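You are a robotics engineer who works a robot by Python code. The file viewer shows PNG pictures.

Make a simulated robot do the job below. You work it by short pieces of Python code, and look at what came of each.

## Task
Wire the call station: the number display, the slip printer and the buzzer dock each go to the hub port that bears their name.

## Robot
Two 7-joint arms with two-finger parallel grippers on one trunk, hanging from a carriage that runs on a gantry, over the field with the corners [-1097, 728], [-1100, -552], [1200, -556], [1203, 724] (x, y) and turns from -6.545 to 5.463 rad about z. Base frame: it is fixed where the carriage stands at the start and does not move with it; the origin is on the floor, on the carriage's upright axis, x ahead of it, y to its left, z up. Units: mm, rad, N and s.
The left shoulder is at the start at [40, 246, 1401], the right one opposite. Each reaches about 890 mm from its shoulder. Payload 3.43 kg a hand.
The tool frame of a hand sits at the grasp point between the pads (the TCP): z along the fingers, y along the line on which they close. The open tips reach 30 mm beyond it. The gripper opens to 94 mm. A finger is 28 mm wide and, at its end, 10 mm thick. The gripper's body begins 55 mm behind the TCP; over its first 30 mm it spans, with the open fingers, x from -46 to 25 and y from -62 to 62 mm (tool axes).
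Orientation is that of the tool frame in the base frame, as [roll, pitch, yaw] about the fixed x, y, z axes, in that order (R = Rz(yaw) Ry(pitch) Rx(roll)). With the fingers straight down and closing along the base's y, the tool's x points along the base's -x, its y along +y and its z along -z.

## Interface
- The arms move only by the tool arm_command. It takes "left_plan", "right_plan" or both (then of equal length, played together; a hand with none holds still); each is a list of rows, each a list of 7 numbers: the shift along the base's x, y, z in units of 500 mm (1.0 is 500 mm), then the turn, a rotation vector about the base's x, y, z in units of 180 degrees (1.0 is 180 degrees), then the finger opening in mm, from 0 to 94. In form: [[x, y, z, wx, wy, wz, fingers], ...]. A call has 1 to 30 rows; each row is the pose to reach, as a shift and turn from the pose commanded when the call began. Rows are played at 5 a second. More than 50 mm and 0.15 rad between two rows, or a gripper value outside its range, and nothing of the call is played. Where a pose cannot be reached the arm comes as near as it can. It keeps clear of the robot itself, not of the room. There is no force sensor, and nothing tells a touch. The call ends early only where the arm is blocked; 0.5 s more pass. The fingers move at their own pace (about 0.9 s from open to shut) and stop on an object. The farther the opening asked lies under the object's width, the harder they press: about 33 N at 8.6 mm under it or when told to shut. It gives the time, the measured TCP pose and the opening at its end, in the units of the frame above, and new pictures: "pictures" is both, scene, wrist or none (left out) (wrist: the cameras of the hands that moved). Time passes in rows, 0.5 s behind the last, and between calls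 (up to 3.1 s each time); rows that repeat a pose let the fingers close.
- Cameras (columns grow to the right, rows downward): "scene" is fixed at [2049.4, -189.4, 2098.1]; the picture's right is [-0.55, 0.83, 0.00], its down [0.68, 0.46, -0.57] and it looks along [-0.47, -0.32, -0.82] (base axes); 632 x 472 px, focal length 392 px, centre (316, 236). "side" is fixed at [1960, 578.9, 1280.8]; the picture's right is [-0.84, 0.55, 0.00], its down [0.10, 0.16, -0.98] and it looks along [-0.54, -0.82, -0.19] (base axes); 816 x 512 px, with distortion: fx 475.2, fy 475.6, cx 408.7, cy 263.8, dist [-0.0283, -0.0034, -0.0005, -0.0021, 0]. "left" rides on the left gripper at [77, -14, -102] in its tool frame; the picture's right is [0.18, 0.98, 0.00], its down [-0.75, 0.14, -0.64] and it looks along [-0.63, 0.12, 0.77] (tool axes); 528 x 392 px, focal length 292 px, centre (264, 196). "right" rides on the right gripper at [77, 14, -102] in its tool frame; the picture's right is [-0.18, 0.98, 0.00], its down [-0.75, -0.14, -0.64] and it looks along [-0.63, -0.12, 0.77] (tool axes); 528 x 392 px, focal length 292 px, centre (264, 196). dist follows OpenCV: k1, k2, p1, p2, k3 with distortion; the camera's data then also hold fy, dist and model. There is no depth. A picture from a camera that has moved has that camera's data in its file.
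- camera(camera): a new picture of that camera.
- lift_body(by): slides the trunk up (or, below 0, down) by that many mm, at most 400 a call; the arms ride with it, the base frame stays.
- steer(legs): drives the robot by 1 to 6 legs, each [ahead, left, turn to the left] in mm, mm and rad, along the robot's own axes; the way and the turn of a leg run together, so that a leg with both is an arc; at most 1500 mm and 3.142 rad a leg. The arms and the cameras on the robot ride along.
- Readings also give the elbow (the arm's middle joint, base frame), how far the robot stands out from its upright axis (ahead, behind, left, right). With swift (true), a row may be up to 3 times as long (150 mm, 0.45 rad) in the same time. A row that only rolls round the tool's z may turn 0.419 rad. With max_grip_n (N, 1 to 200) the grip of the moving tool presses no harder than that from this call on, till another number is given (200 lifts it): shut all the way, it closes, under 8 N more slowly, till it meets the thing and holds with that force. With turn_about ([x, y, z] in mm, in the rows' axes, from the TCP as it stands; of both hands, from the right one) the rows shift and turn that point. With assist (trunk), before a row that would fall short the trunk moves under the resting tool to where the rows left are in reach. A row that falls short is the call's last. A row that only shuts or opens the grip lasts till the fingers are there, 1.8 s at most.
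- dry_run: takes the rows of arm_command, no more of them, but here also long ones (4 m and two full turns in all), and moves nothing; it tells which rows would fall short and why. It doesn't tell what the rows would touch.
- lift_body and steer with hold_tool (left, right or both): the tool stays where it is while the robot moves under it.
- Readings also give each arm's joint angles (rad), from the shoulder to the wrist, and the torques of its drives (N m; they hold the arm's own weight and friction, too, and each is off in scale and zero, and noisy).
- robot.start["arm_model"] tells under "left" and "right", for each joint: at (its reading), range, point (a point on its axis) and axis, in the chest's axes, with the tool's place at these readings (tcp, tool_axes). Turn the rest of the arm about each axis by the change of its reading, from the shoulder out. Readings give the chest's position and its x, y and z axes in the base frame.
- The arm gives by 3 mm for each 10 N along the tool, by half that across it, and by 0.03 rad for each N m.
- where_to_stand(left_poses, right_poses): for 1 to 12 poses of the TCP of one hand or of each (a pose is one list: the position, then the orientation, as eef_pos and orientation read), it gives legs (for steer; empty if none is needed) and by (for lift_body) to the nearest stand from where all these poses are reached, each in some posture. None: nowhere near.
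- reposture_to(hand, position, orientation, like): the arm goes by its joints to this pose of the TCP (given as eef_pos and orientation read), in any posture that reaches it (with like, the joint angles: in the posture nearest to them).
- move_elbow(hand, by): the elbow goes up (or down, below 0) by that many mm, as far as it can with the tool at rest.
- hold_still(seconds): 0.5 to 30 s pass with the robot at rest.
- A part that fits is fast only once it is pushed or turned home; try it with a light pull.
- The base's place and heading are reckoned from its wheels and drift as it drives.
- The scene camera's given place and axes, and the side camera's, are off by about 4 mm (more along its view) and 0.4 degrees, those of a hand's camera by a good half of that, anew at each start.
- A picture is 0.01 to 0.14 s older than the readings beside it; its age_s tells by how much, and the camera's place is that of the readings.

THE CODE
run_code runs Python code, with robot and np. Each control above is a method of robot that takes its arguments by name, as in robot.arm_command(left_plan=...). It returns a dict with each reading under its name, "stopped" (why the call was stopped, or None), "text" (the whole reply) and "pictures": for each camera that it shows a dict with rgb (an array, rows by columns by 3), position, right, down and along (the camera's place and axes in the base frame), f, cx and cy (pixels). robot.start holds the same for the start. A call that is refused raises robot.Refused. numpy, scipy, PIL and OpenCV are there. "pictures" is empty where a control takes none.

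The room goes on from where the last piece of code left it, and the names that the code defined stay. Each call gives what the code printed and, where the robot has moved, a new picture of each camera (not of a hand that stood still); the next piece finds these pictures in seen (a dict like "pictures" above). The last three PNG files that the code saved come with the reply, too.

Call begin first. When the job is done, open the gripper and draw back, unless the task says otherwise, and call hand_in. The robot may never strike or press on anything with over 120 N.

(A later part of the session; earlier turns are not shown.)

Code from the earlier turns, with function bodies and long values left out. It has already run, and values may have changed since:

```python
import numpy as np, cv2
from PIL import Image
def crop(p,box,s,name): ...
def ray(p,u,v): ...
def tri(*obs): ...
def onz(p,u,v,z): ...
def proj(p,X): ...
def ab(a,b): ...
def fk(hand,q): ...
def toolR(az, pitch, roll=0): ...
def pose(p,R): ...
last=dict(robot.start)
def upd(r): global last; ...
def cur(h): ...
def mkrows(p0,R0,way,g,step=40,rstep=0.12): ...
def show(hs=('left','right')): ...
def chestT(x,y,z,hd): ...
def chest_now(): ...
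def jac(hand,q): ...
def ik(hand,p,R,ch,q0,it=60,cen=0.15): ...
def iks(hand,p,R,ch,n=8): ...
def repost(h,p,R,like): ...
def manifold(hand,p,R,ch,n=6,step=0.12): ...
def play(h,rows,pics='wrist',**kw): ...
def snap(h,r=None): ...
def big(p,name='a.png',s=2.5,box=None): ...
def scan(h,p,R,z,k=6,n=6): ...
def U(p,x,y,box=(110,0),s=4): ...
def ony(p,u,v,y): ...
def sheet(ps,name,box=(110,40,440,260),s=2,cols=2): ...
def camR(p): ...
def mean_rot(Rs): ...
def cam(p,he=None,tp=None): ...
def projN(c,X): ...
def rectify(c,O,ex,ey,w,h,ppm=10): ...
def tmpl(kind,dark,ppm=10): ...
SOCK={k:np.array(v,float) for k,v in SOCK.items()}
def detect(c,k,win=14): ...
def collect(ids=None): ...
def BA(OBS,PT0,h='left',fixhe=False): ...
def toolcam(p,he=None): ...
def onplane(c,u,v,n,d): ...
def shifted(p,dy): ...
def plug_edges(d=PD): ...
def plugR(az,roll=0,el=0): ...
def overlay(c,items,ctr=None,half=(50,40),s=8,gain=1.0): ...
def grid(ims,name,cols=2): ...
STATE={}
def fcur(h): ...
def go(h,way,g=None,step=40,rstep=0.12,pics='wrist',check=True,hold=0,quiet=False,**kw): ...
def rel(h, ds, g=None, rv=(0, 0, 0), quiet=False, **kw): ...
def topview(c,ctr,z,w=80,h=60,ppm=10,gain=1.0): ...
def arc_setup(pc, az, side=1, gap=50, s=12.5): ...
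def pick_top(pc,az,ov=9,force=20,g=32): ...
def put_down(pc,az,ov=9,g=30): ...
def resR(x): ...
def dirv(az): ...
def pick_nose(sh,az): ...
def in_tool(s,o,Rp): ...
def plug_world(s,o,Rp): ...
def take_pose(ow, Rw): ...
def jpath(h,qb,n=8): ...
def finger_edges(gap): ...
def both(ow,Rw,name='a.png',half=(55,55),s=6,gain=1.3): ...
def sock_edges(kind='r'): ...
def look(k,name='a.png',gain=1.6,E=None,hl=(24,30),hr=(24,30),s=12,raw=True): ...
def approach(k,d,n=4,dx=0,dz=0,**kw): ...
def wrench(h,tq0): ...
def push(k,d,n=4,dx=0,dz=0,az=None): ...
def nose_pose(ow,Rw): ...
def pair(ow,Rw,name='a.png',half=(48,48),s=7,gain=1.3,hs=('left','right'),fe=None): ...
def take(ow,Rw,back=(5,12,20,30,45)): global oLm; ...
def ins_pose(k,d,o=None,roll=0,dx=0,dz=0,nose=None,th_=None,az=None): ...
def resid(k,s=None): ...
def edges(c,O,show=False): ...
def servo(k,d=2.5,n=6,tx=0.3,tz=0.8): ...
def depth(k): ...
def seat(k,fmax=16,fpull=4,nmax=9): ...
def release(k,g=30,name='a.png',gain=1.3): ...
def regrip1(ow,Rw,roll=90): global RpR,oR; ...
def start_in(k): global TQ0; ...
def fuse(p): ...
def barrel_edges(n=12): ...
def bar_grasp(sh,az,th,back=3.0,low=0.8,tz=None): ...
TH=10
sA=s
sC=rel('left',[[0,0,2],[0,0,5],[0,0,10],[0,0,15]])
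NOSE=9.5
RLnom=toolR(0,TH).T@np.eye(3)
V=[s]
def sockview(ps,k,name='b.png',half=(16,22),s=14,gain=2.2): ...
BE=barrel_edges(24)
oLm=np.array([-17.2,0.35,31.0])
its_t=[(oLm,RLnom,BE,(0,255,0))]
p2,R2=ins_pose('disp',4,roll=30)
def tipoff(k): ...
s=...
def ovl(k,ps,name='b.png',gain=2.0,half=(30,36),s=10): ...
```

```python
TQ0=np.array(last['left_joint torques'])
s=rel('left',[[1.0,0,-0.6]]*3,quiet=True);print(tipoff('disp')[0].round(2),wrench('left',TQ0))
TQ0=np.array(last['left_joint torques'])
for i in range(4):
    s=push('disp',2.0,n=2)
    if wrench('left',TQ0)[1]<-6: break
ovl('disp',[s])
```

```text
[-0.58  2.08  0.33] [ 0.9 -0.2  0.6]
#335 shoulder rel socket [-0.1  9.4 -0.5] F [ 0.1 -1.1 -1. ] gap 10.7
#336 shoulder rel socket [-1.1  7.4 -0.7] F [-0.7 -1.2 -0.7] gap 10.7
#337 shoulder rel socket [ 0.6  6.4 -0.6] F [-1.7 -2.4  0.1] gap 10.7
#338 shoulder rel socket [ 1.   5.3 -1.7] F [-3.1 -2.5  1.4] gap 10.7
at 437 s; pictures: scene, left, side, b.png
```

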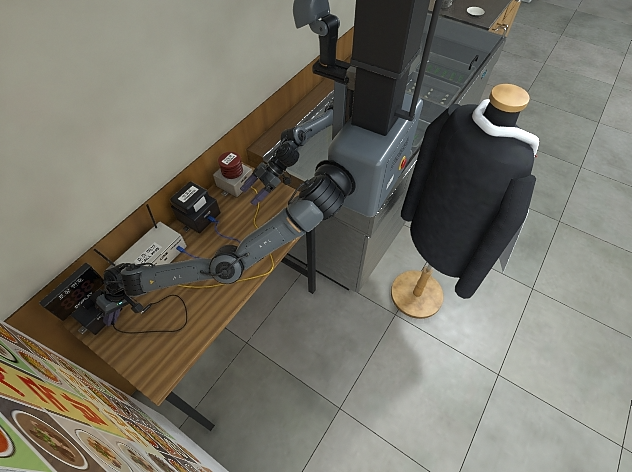

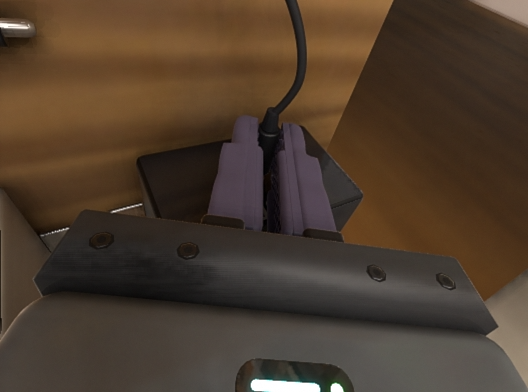

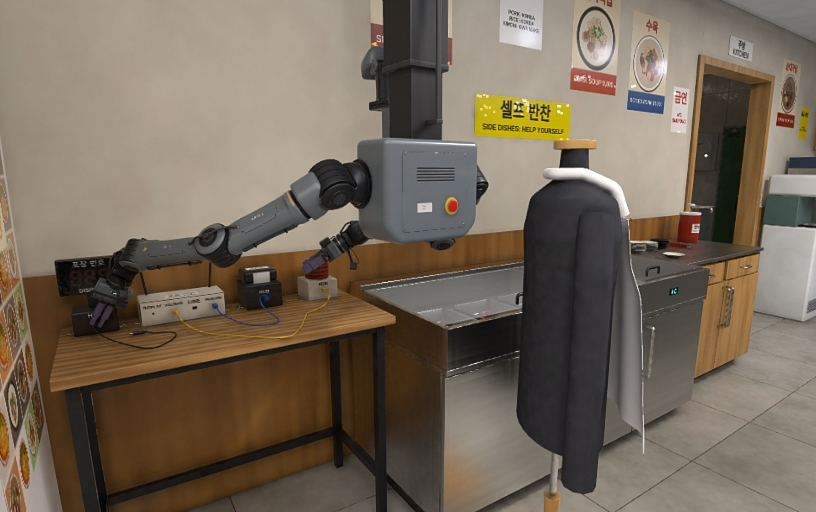

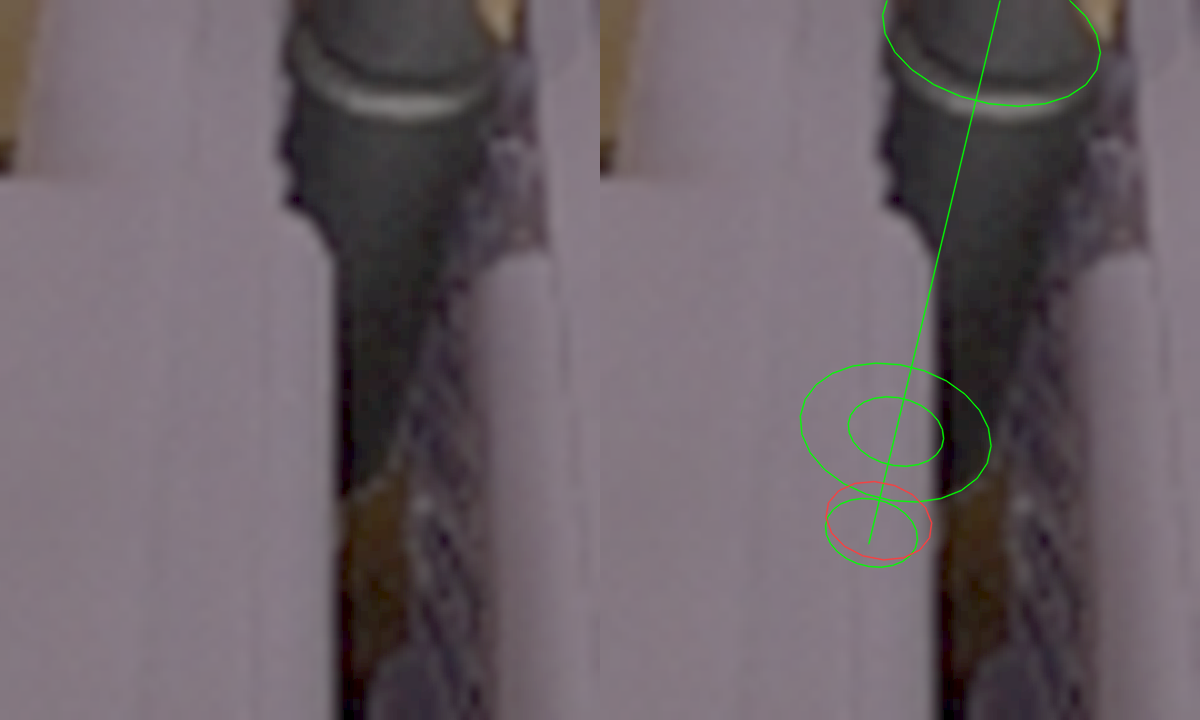

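```python
s=push('disp',1.5,n=2,dx=0.8,dz=-0.9)
for i in range(5):
    s=push('disp',2.0,n=2)
    if wrench('left',TQ0)[1]<-9: break
ovl('disp',[s])
```

```text
#339 shoulder rel socket [ 0.5  4.4 -2. ] F [-1.1 -4.9 -1.5] gap 10.7
#340 shoulder rel socket [ 2.   3.  -1.3] F [ 1.8 -9.  -3.5] gap 10.7
#341 shoulder rel socket [ 1.5  2.7 -1.3] F [  0.9 -10.1  -3.7] gap 10.7
at 440 s; pictures: scene, left, side, b.png
```

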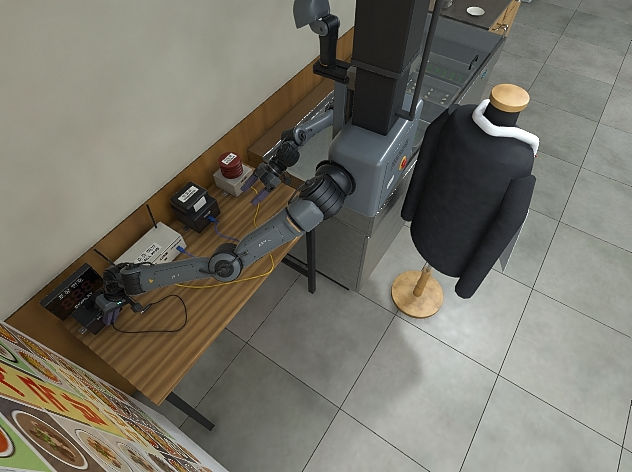

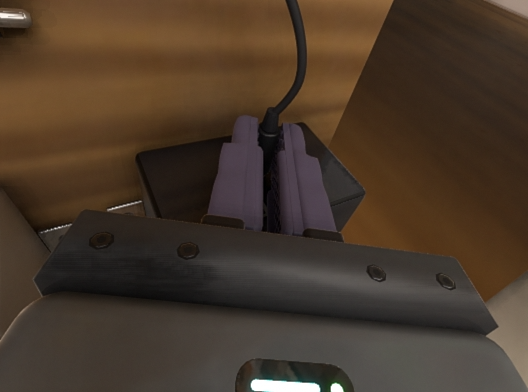

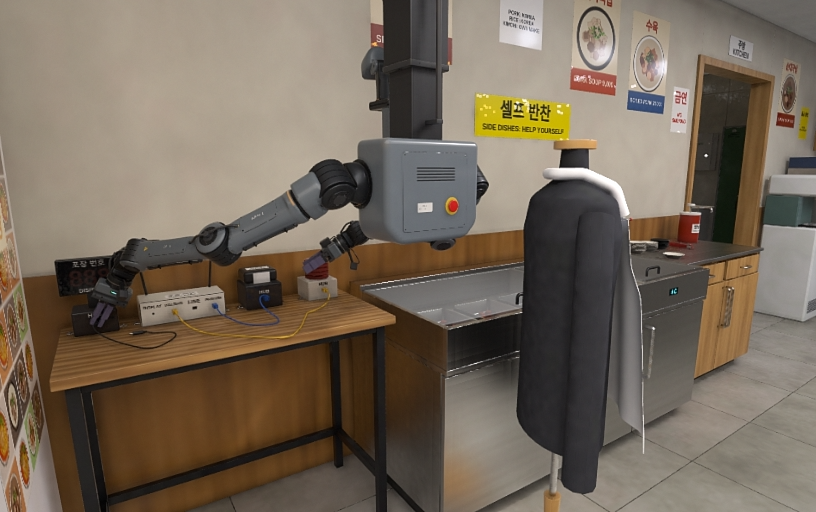

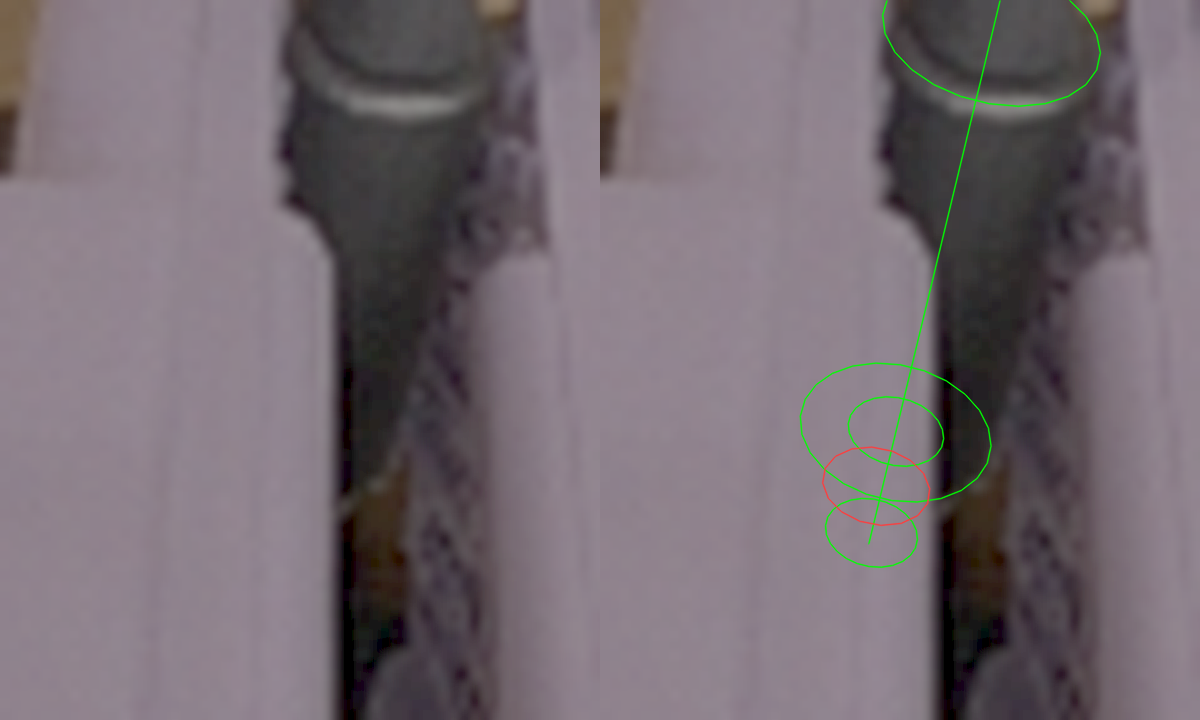

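```python
sPre=s
for i in range(6):
    s=push('disp',2.0,n=2,dz=0.4 if i==0 else 0)
    if wrench('left',TQ0)[1]<-17: break
ovl('disp',[s])
```

```text
#342 shoulder rel socket [ 0.5  1.  -2.1] F [  2.1 -12.5  -4.4] gap 10.7
#343 shoulder rel socket [ 1.5 -1.4 -1.9] F [  1.1 -11.5  -2.2] gap 10.7
#344 shoulder rel socket [ 1.1 -2.7 -0.8] F [  3.3 -13.9  -3.7] gap 10.7
#345 shoulder rel socket [ 1.4 -2.3 -0.5] F [  2.2 -15.1  -2.9] gap 10.7
#346 shoulder rel socket [ 1.3 -2.8 -0.9] F [  4.2 -19.5  -5.5] gap 10.7
at 443 s; pictures: scene, left, side, b.png
```

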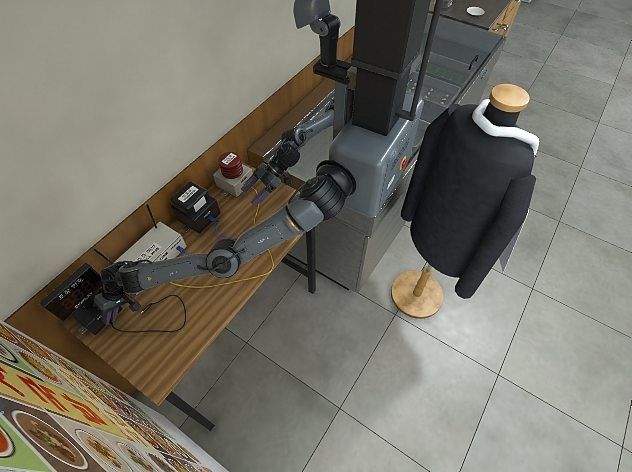

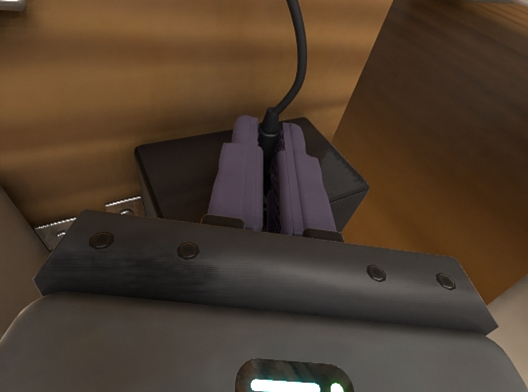

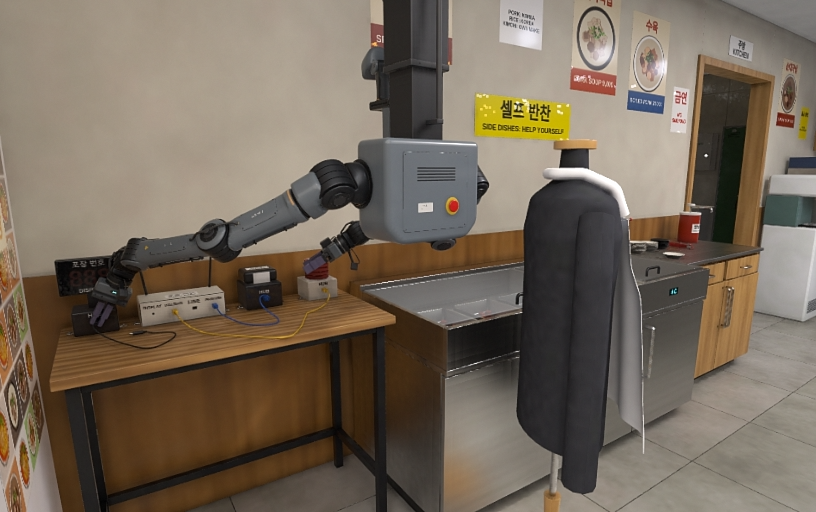

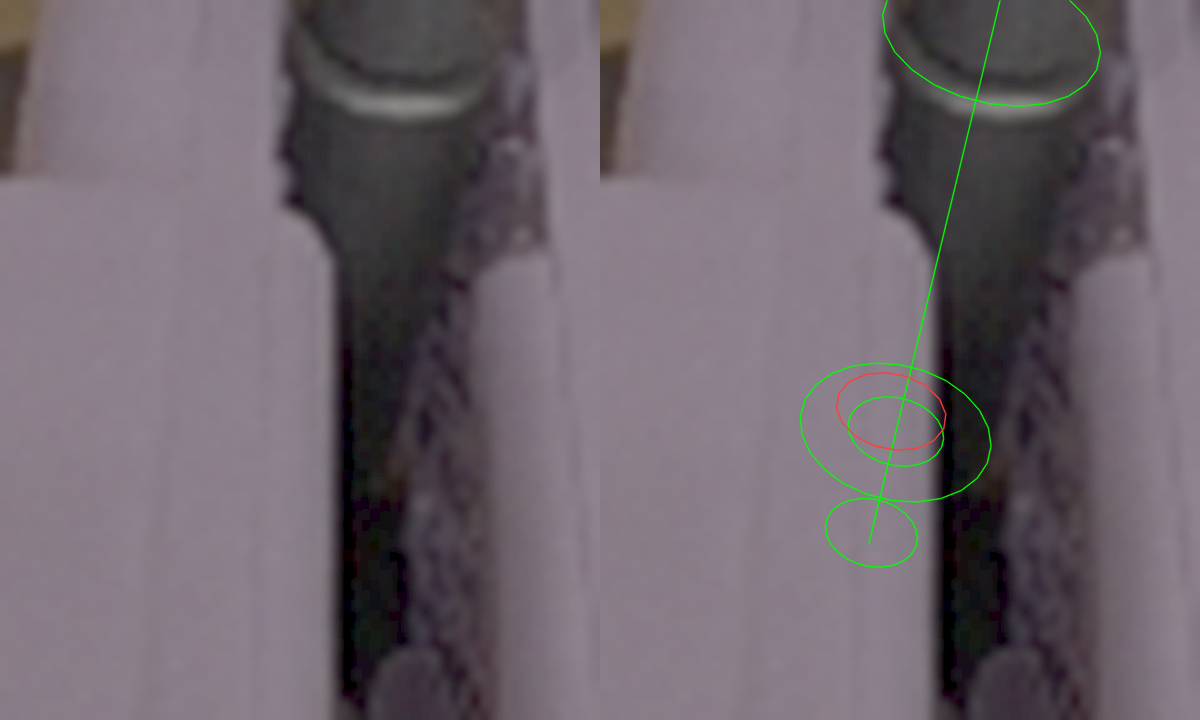

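```python
d0=depth('disp');back=0
for i in range(12):
    st=3 if wrench('left',TQ0)[1]<-7 else 1.2
    push('disp',-st,n=2);back+=st
    if wrench('left',TQ0)[1]>3.5 or depth('disp')>d0+4.5: break
print(back,depth('disp')-d0)
ovl('disp',[STATE['left']])
```

```text
#347 shoulder rel socket [ 1.1 -2.4 -0.7] F [  2.2 -14.9  -3.4] gap 10.7
#348 shoulder rel socket [ 1.  -2.5 -0.7] F [-0.7 -7.6  0.5] gap 10.7
#349 shoulder rel socket [ 1.4 -2.2 -1.2] F [-1.4 -5.2  1.3] gap 10.7
#350 shoulder rel socket [ 1.2 -2.3 -1.1] F [-2.5 -0.9  2.8] gap 10.7
#351 shoulder rel socket [ 1.7 -1.5 -1.3] F [-2.7  2.2  3. ] gap 10.7
#352 shoulder rel socket [ 1.4 -1.7 -1.6] F [-3.1  3.   3.4] gap 10.7
#353 shoulder rel socket [ 1.4 -1.5 -1.7] F [-4.2  5.4  4.9] gap 10.7
13.799999999999997 1.2632587770287955
at 448 s; pictures: scene, right, side, b.png
```

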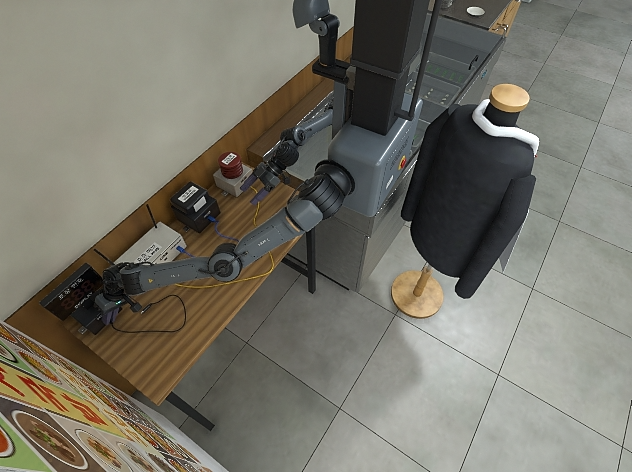

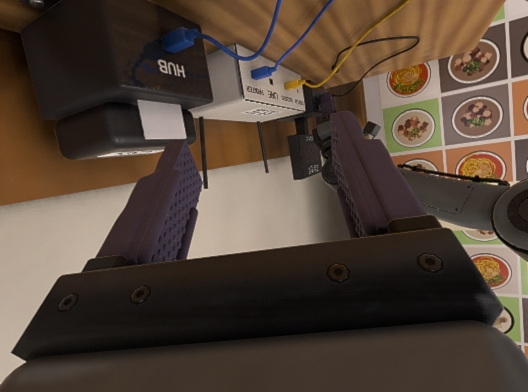

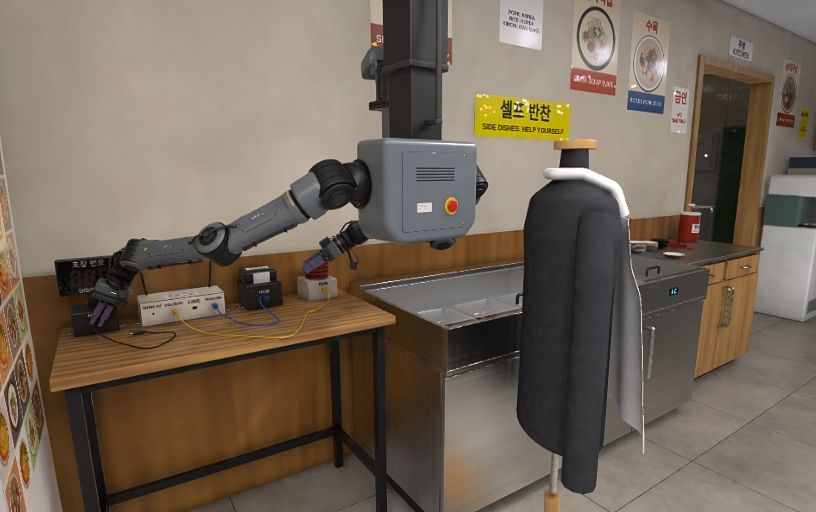

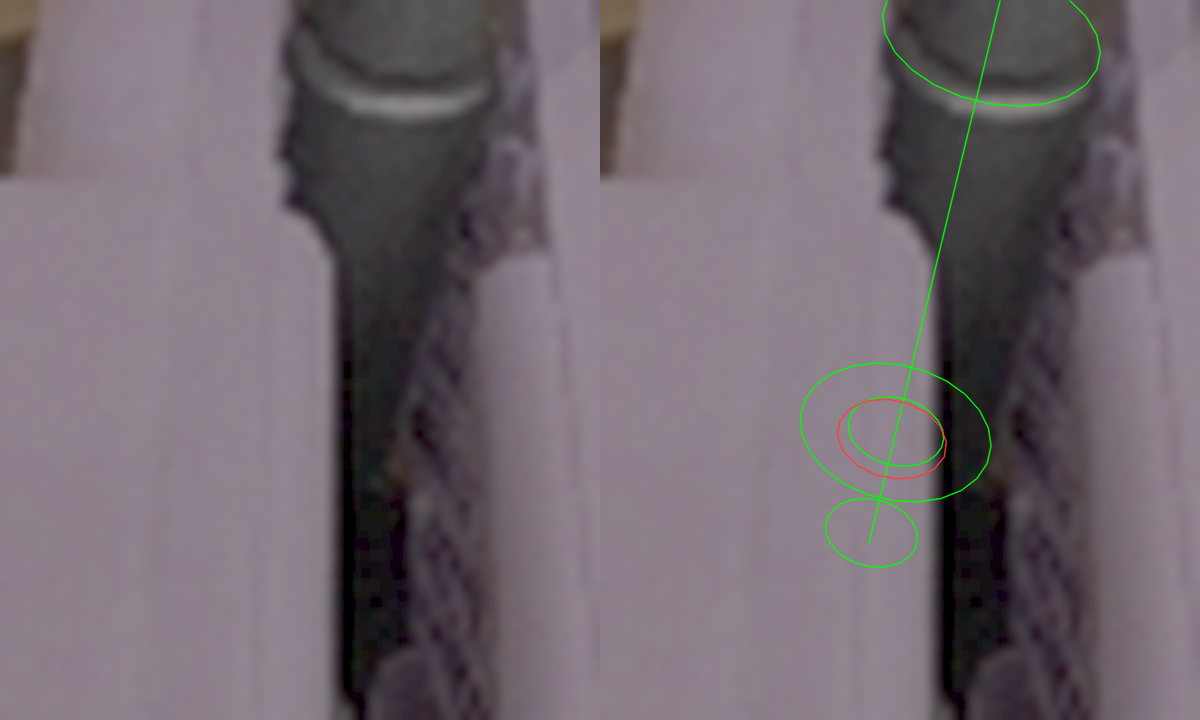

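```python
push('disp',back-1.5,n=5,dx=0.4,dz=-0.4);push('disp',-(back-1.5-3.2),n=4)
rel('left',[[0,0,0]]*3,g=28,quiet=True)
s0=STATE['left']
tl,Rl=fcur('left')
s=rel('left',[-Rl[:,2]*k_+np.array([0,min(k_*0.2,4),0]) for k_ in(4,10,18,28,40)])
grid([overlay(cam(p),[],ctr=SOCK['disp']+[0,15,0],half=(45,50),s=7,gain=2.0)[0] for p in (s0,s)],'b.png')
big(s,'a.png',2)
```

```text
#354 shoulder rel socket [ 1.7 -2.8 -1.5] F [  3.7 -15.9  -5. ] gap 10.7
#355 shoulder rel socket [ 1.3 -1.5 -1.4] F [-0.2 -2.8 -0.8] gap 10.7
left #357 at [ 1976.9 -1050.    898.4] gap 27.5 tq [15.9, 14.18, 4.88, 9.27, 0.69, -0.05, -0.02]
at 454 s; pictures: scene, left, side, b.png, a.png
```

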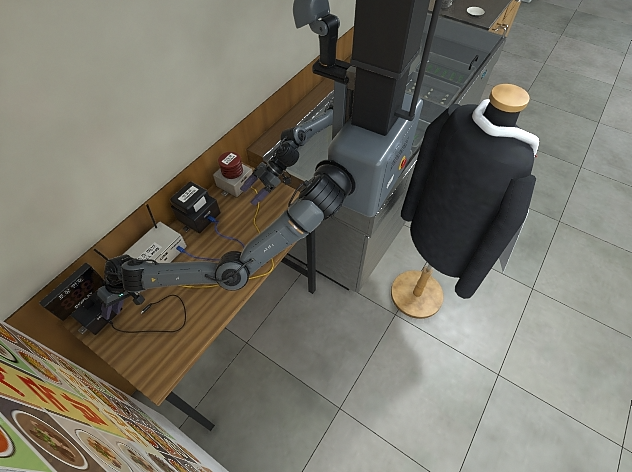

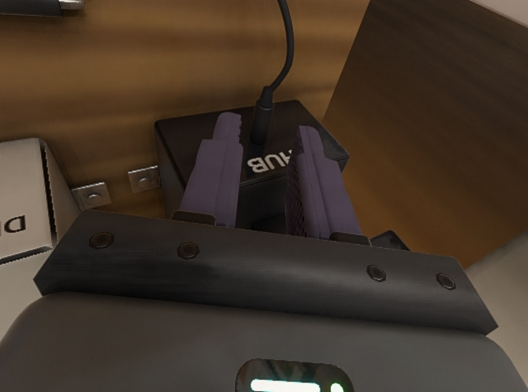

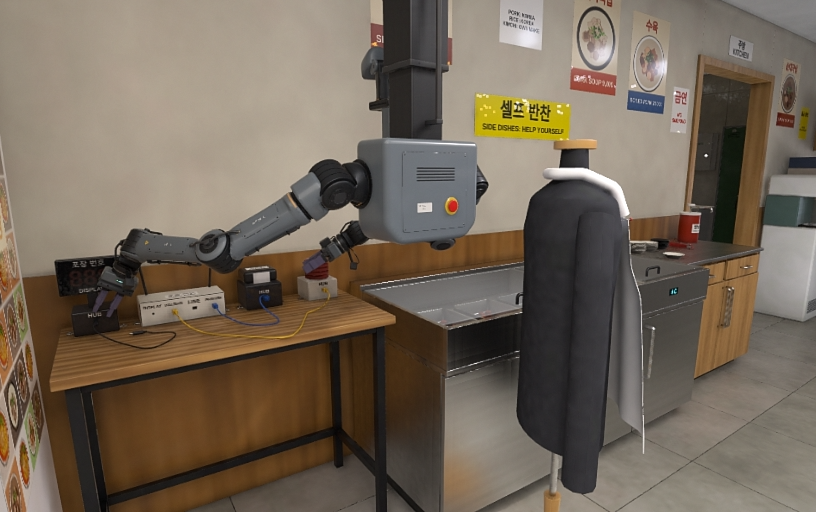

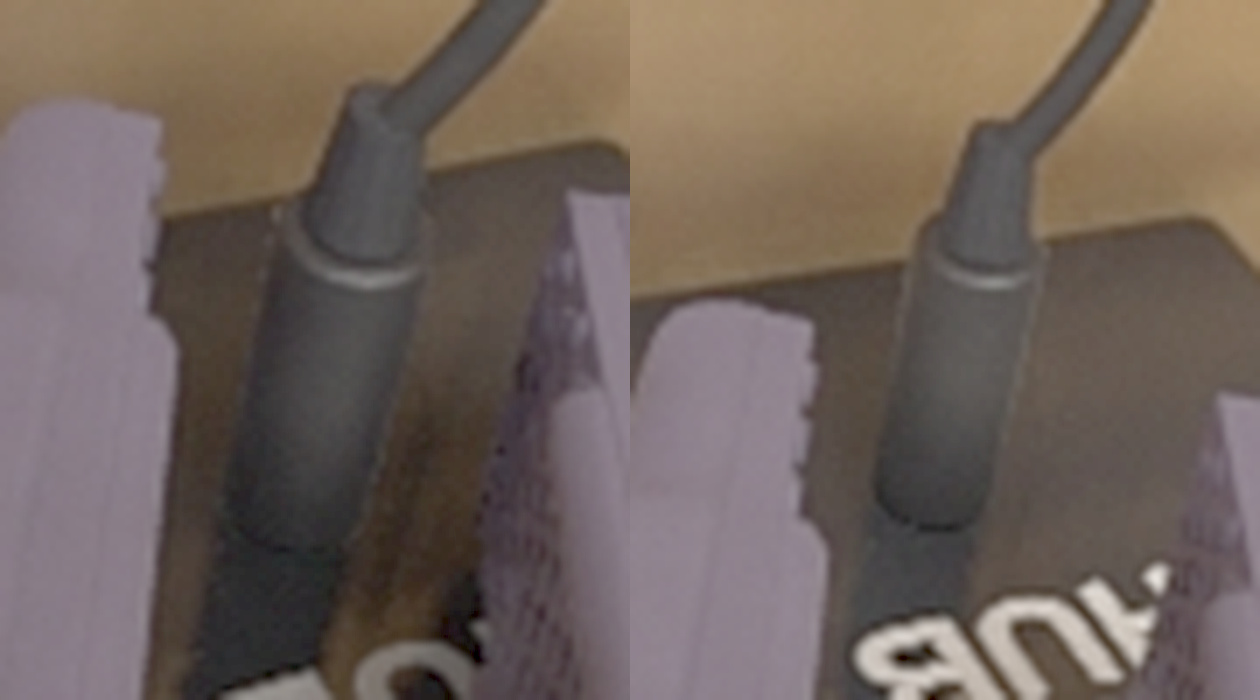

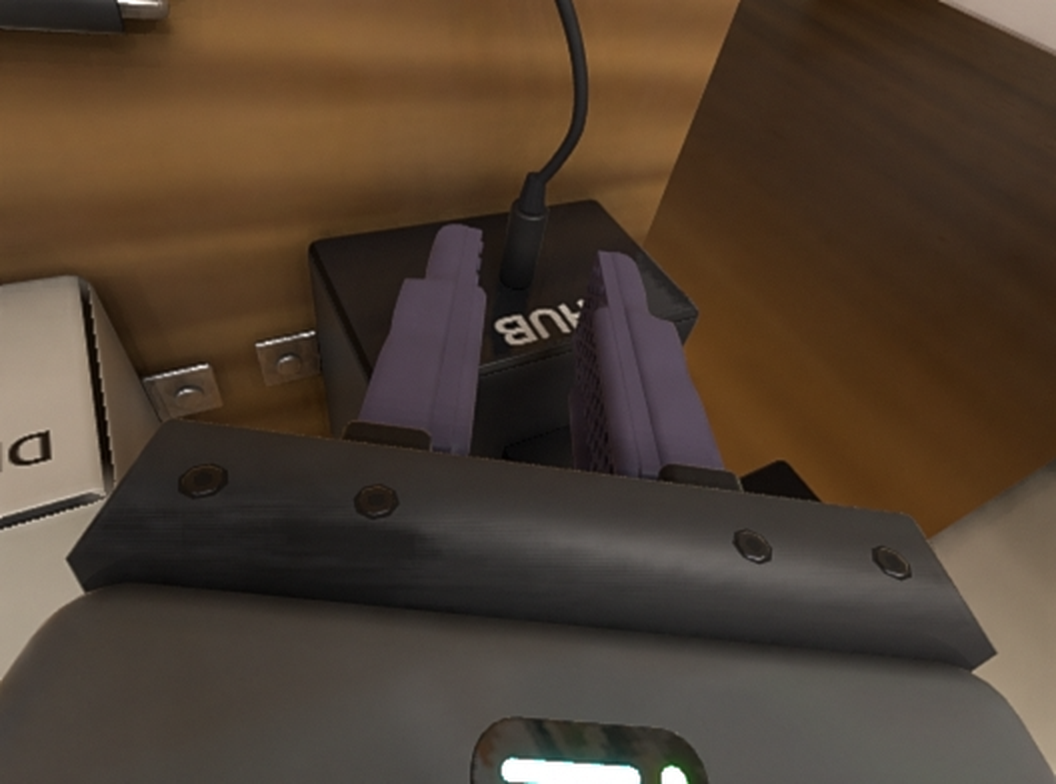

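```python
p0,R0_=fcur('left')
s=go('left',[(np.array([1950,-1010,905.]),toolR(-75,15,28)),(np.array([1893,-1010,880.]),toolR(-3,10))],g=28,step=20,rstep=0.1,hold=1)
big(s,'a.png',2)
Image.fromarray(topview(cam(s),[1890,-1010],806,100,80,10,1.5)).save('b.png')
```

```text
left #358 at [ 1892.2 -1010.6   880.5] err [-0.8 -0.6  0.5] [ 0.2  0.  -0.2] gap 27.5 q [0.534, 0.483, 0.515, 1.124, -0.194, -1.702, 0.955] elb [1628.9, -734.7, 1008.7]
at 457 s; pictures: scene, left, side, a.png, b.png
```

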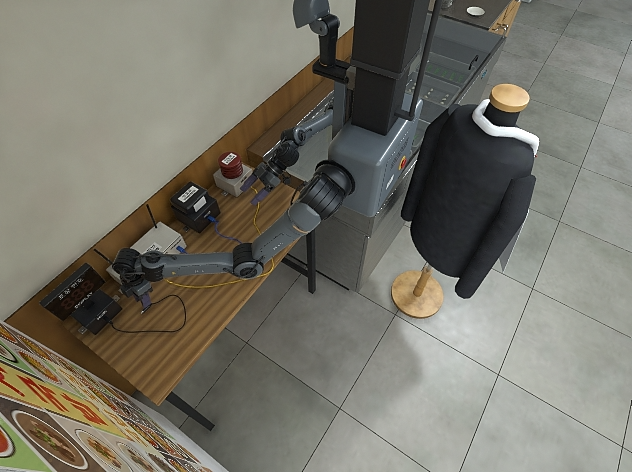

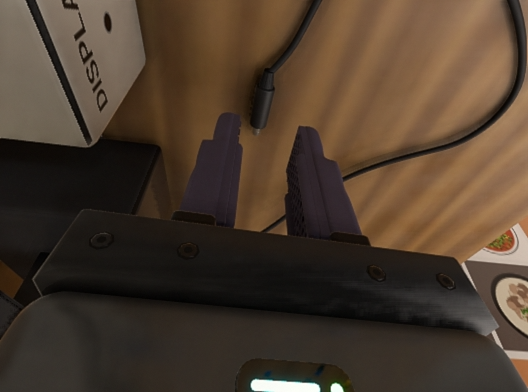

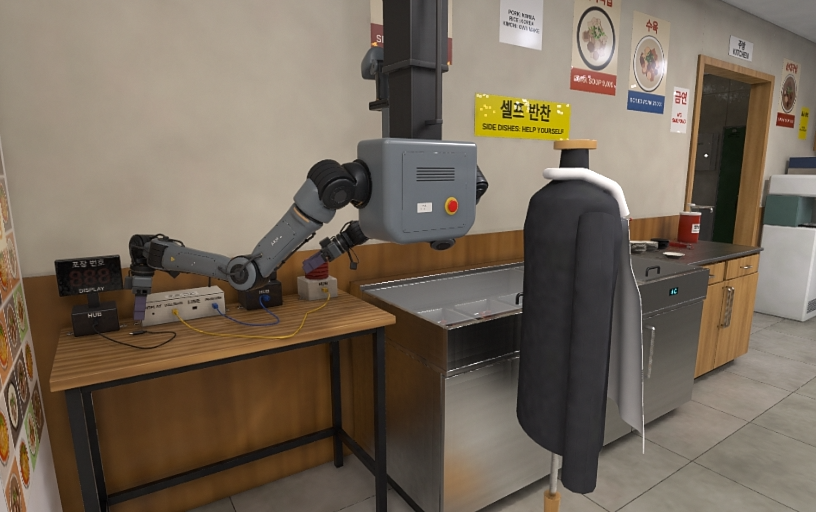

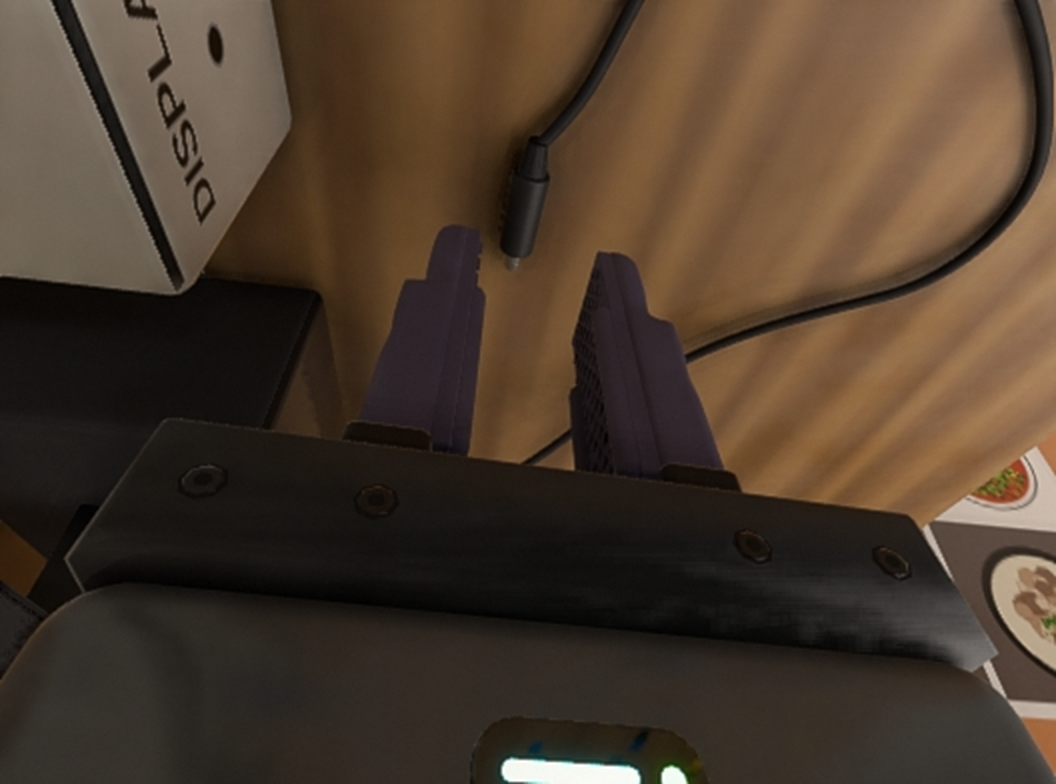

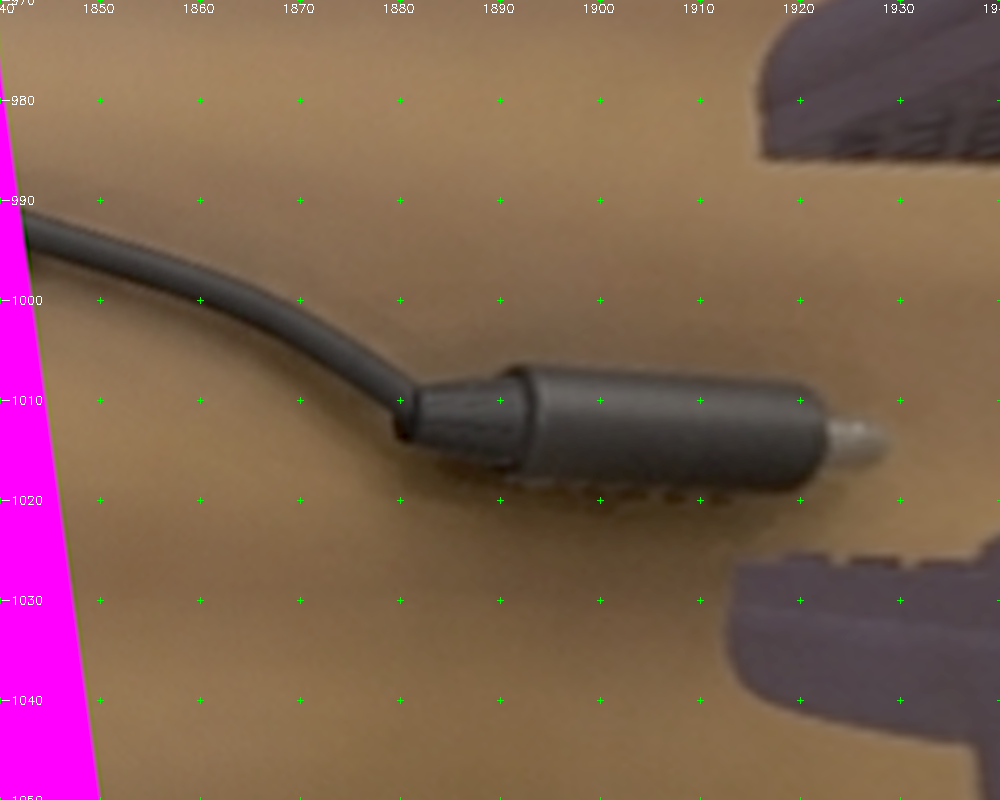

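```python
sh1=np.array([1919.3,-1013.8,806]);az1=-3.5
sH=s
pg,Rg=bar_grasp(sh1,az1,TH,back=4.0,low=3.0)   # table contact was at z=832.1
s1=go('left',[(pg+[0,0,12],Rg)],g=26,step=12,hold=1)
s2=go('left',[(pg+[0,0,2.5],Rg)],step=4,hold=1)
TQ0=np.array(last['left_joint torques'])
its=[(sh1,plugR(az1),BE,(0,255,0))]
grid([overlay(cam(p),i_,ctr=sh1+[-14,0,0],half=(28,45),s=7,gain=1.8)[0] for i_ in([],its) for p in (sH,s1,s2)],'b.png',3)
print(pg)
```

```text
left #359 at [ 1896.6 -1010.6   844.8] err [-0.6  1.9 -0.1] [-0.4  0.3  0.3] gap 25.4 q [0.527, 0.487, 0.508, 1.03, -0.18, -1.599, 0.949] elb [1628.8, -736.7, 1009.5]
left #360 at [ 1898.7 -1013.5   836. ] err [ 1.4 -1.   0.6] [-0.1 -0.2 -0.2] gap 25.4 q [0.531, 0.494, 0.489, 0.998, -0.176, -1.569, 0.948] elb [1630.2, -733.9, 1012.0]
[ 1897.24790596 -1012.45123615   832.89846422]
at 460 s; pictures: scene, left, side, b.png
```

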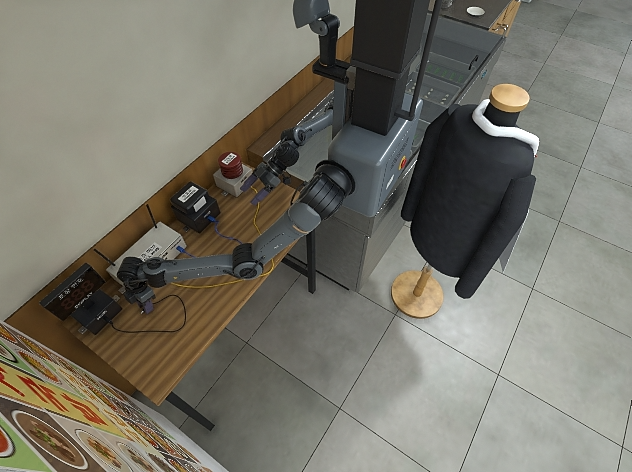

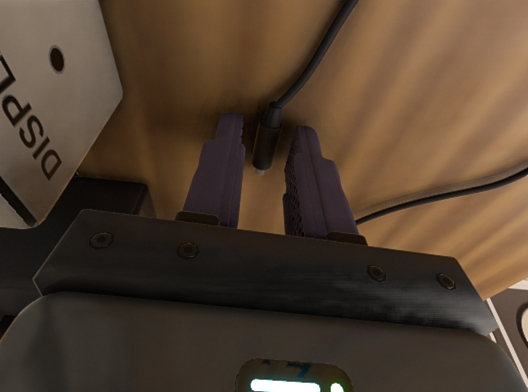

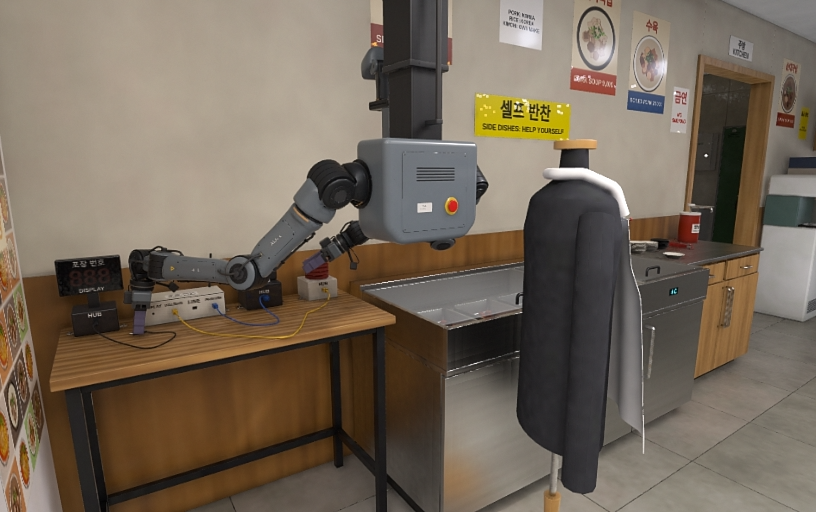

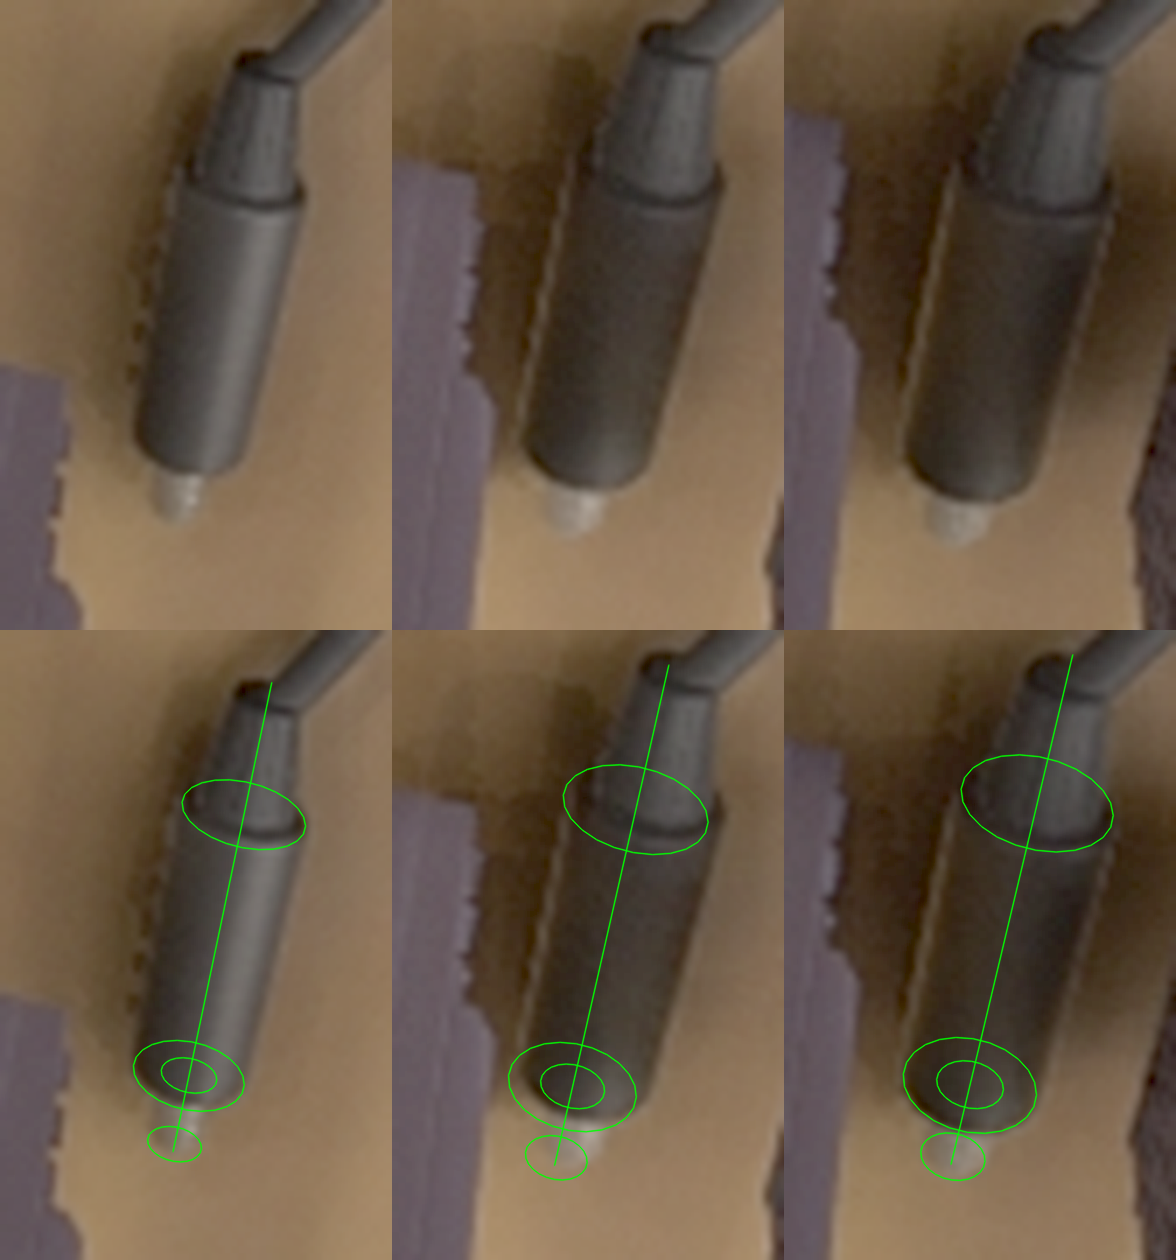

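```python
sh1=np.array([1918.8,-1013.6,806])
s=rel('left',[[-1.0,0.3,-1.2],[-1.0,0.3,-2.6],[-1.0,0.3,-2.6]],quiet=True);print(fcur('left')[0].round(2),wrench('left',TQ0))
if fcur('left')[0][2]>833.7:
    s=rel('left',[[0,0,-0.7]]*2,quiet=True);print(fcur('left')[0].round(2),wrench('left',TQ0))
sA=s
o,Rp=in_tool(sA,sh1,plugR(az1));print(o.round(2))
if o[0]<-16.3 and o[2]<31.8:
    sB=rel('left',[[0,0,0]]*4,g=0,max_grip_n=40);print(wrench('left',TQ0))
    sC=rel('left',[[0,0,2],[0,0,5],[0,0,10],[0,0,15]])
    its_t=[(oLm,RLnom,BE,(0,255,0))]
    grid([overlay(toolcam(p),i_,ctr=oLm+[17,0,-2],half=(18,42),s=8,gain=2.0)[0] for i_ in([],its_t) for p in (sA,sB,sC,V[1])],'b.png',4)
```

```text
[ 1897.67 -1012.79   832.74] [ 0.6 -0.2 -1.3]
[-16.08   0.58  30.05]
at 460 s; pictures: scene, left, side
```

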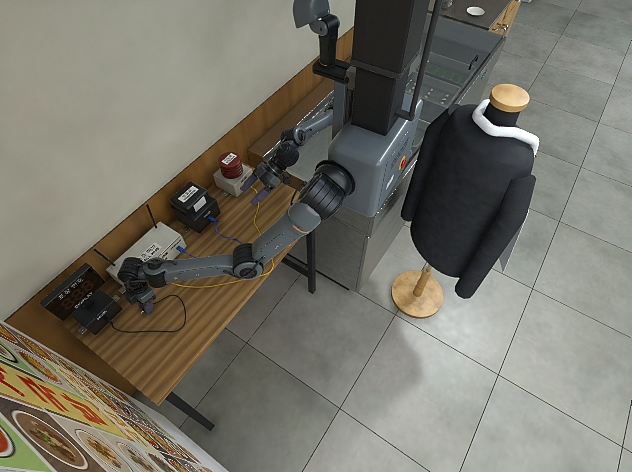

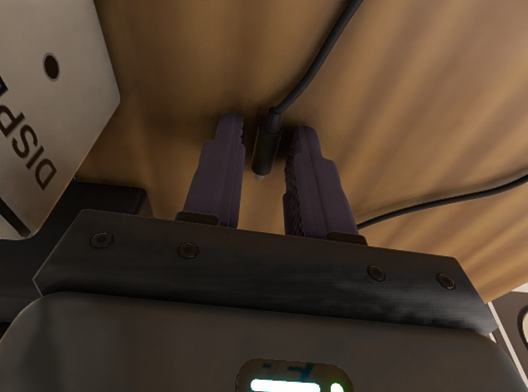

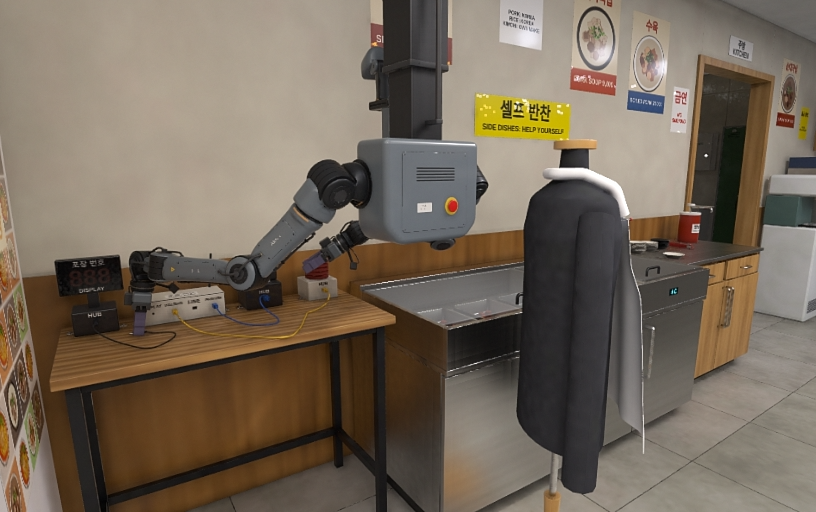

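```python
s=rel('left',[[-1.0,0.3,0.2]]*3,quiet=True);print(fcur('left')[0].round(2),wrench('left',TQ0))
sA=s
o,Rp=in_tool(sA,sh1,plugR(az1));print(o.round(2))
if o[0]<-16.2 and o[2]<31.8:
    sB=rel('left',[[0,0,0]]*4,g=0,max_grip_n=40);print(wrench('left',TQ0))
    sC=rel('left',[[0,0,2],[0,0,5],[0,0,10],[0,0,15]])
    its_t=[(oLm,RLnom,BE,(0,255,0))]
    grid([overlay(toolcam(p),i_,ctr=oLm+[17,0,-2],half=(18,42),s=8,gain=2.0)[0] for i_ in([],its_t) for p in (sA,sB,sC,V[1])],'b.png',4)
```

```text
[ 1895.95 -1012.58   833.56] [ 0.9 -0.9 -0.8]
[-17.64   0.5   31.17]
left #363 at [ 1896.  -1012.6   833.5] gap 10.2 tq [15.58, 12.74, 1.16, 10.93, 0.09, 0.0, -0.01]
[ 0.2  0.5 -0. ]
left #364 at [ 1895.5 -1012.2   848. ] gap 10.2 tq [16.22, 12.5, 0.71, 10.5, 0.16, 0.19, -0.03]
at 464 s; pictures: scene, left, side, b.png
```

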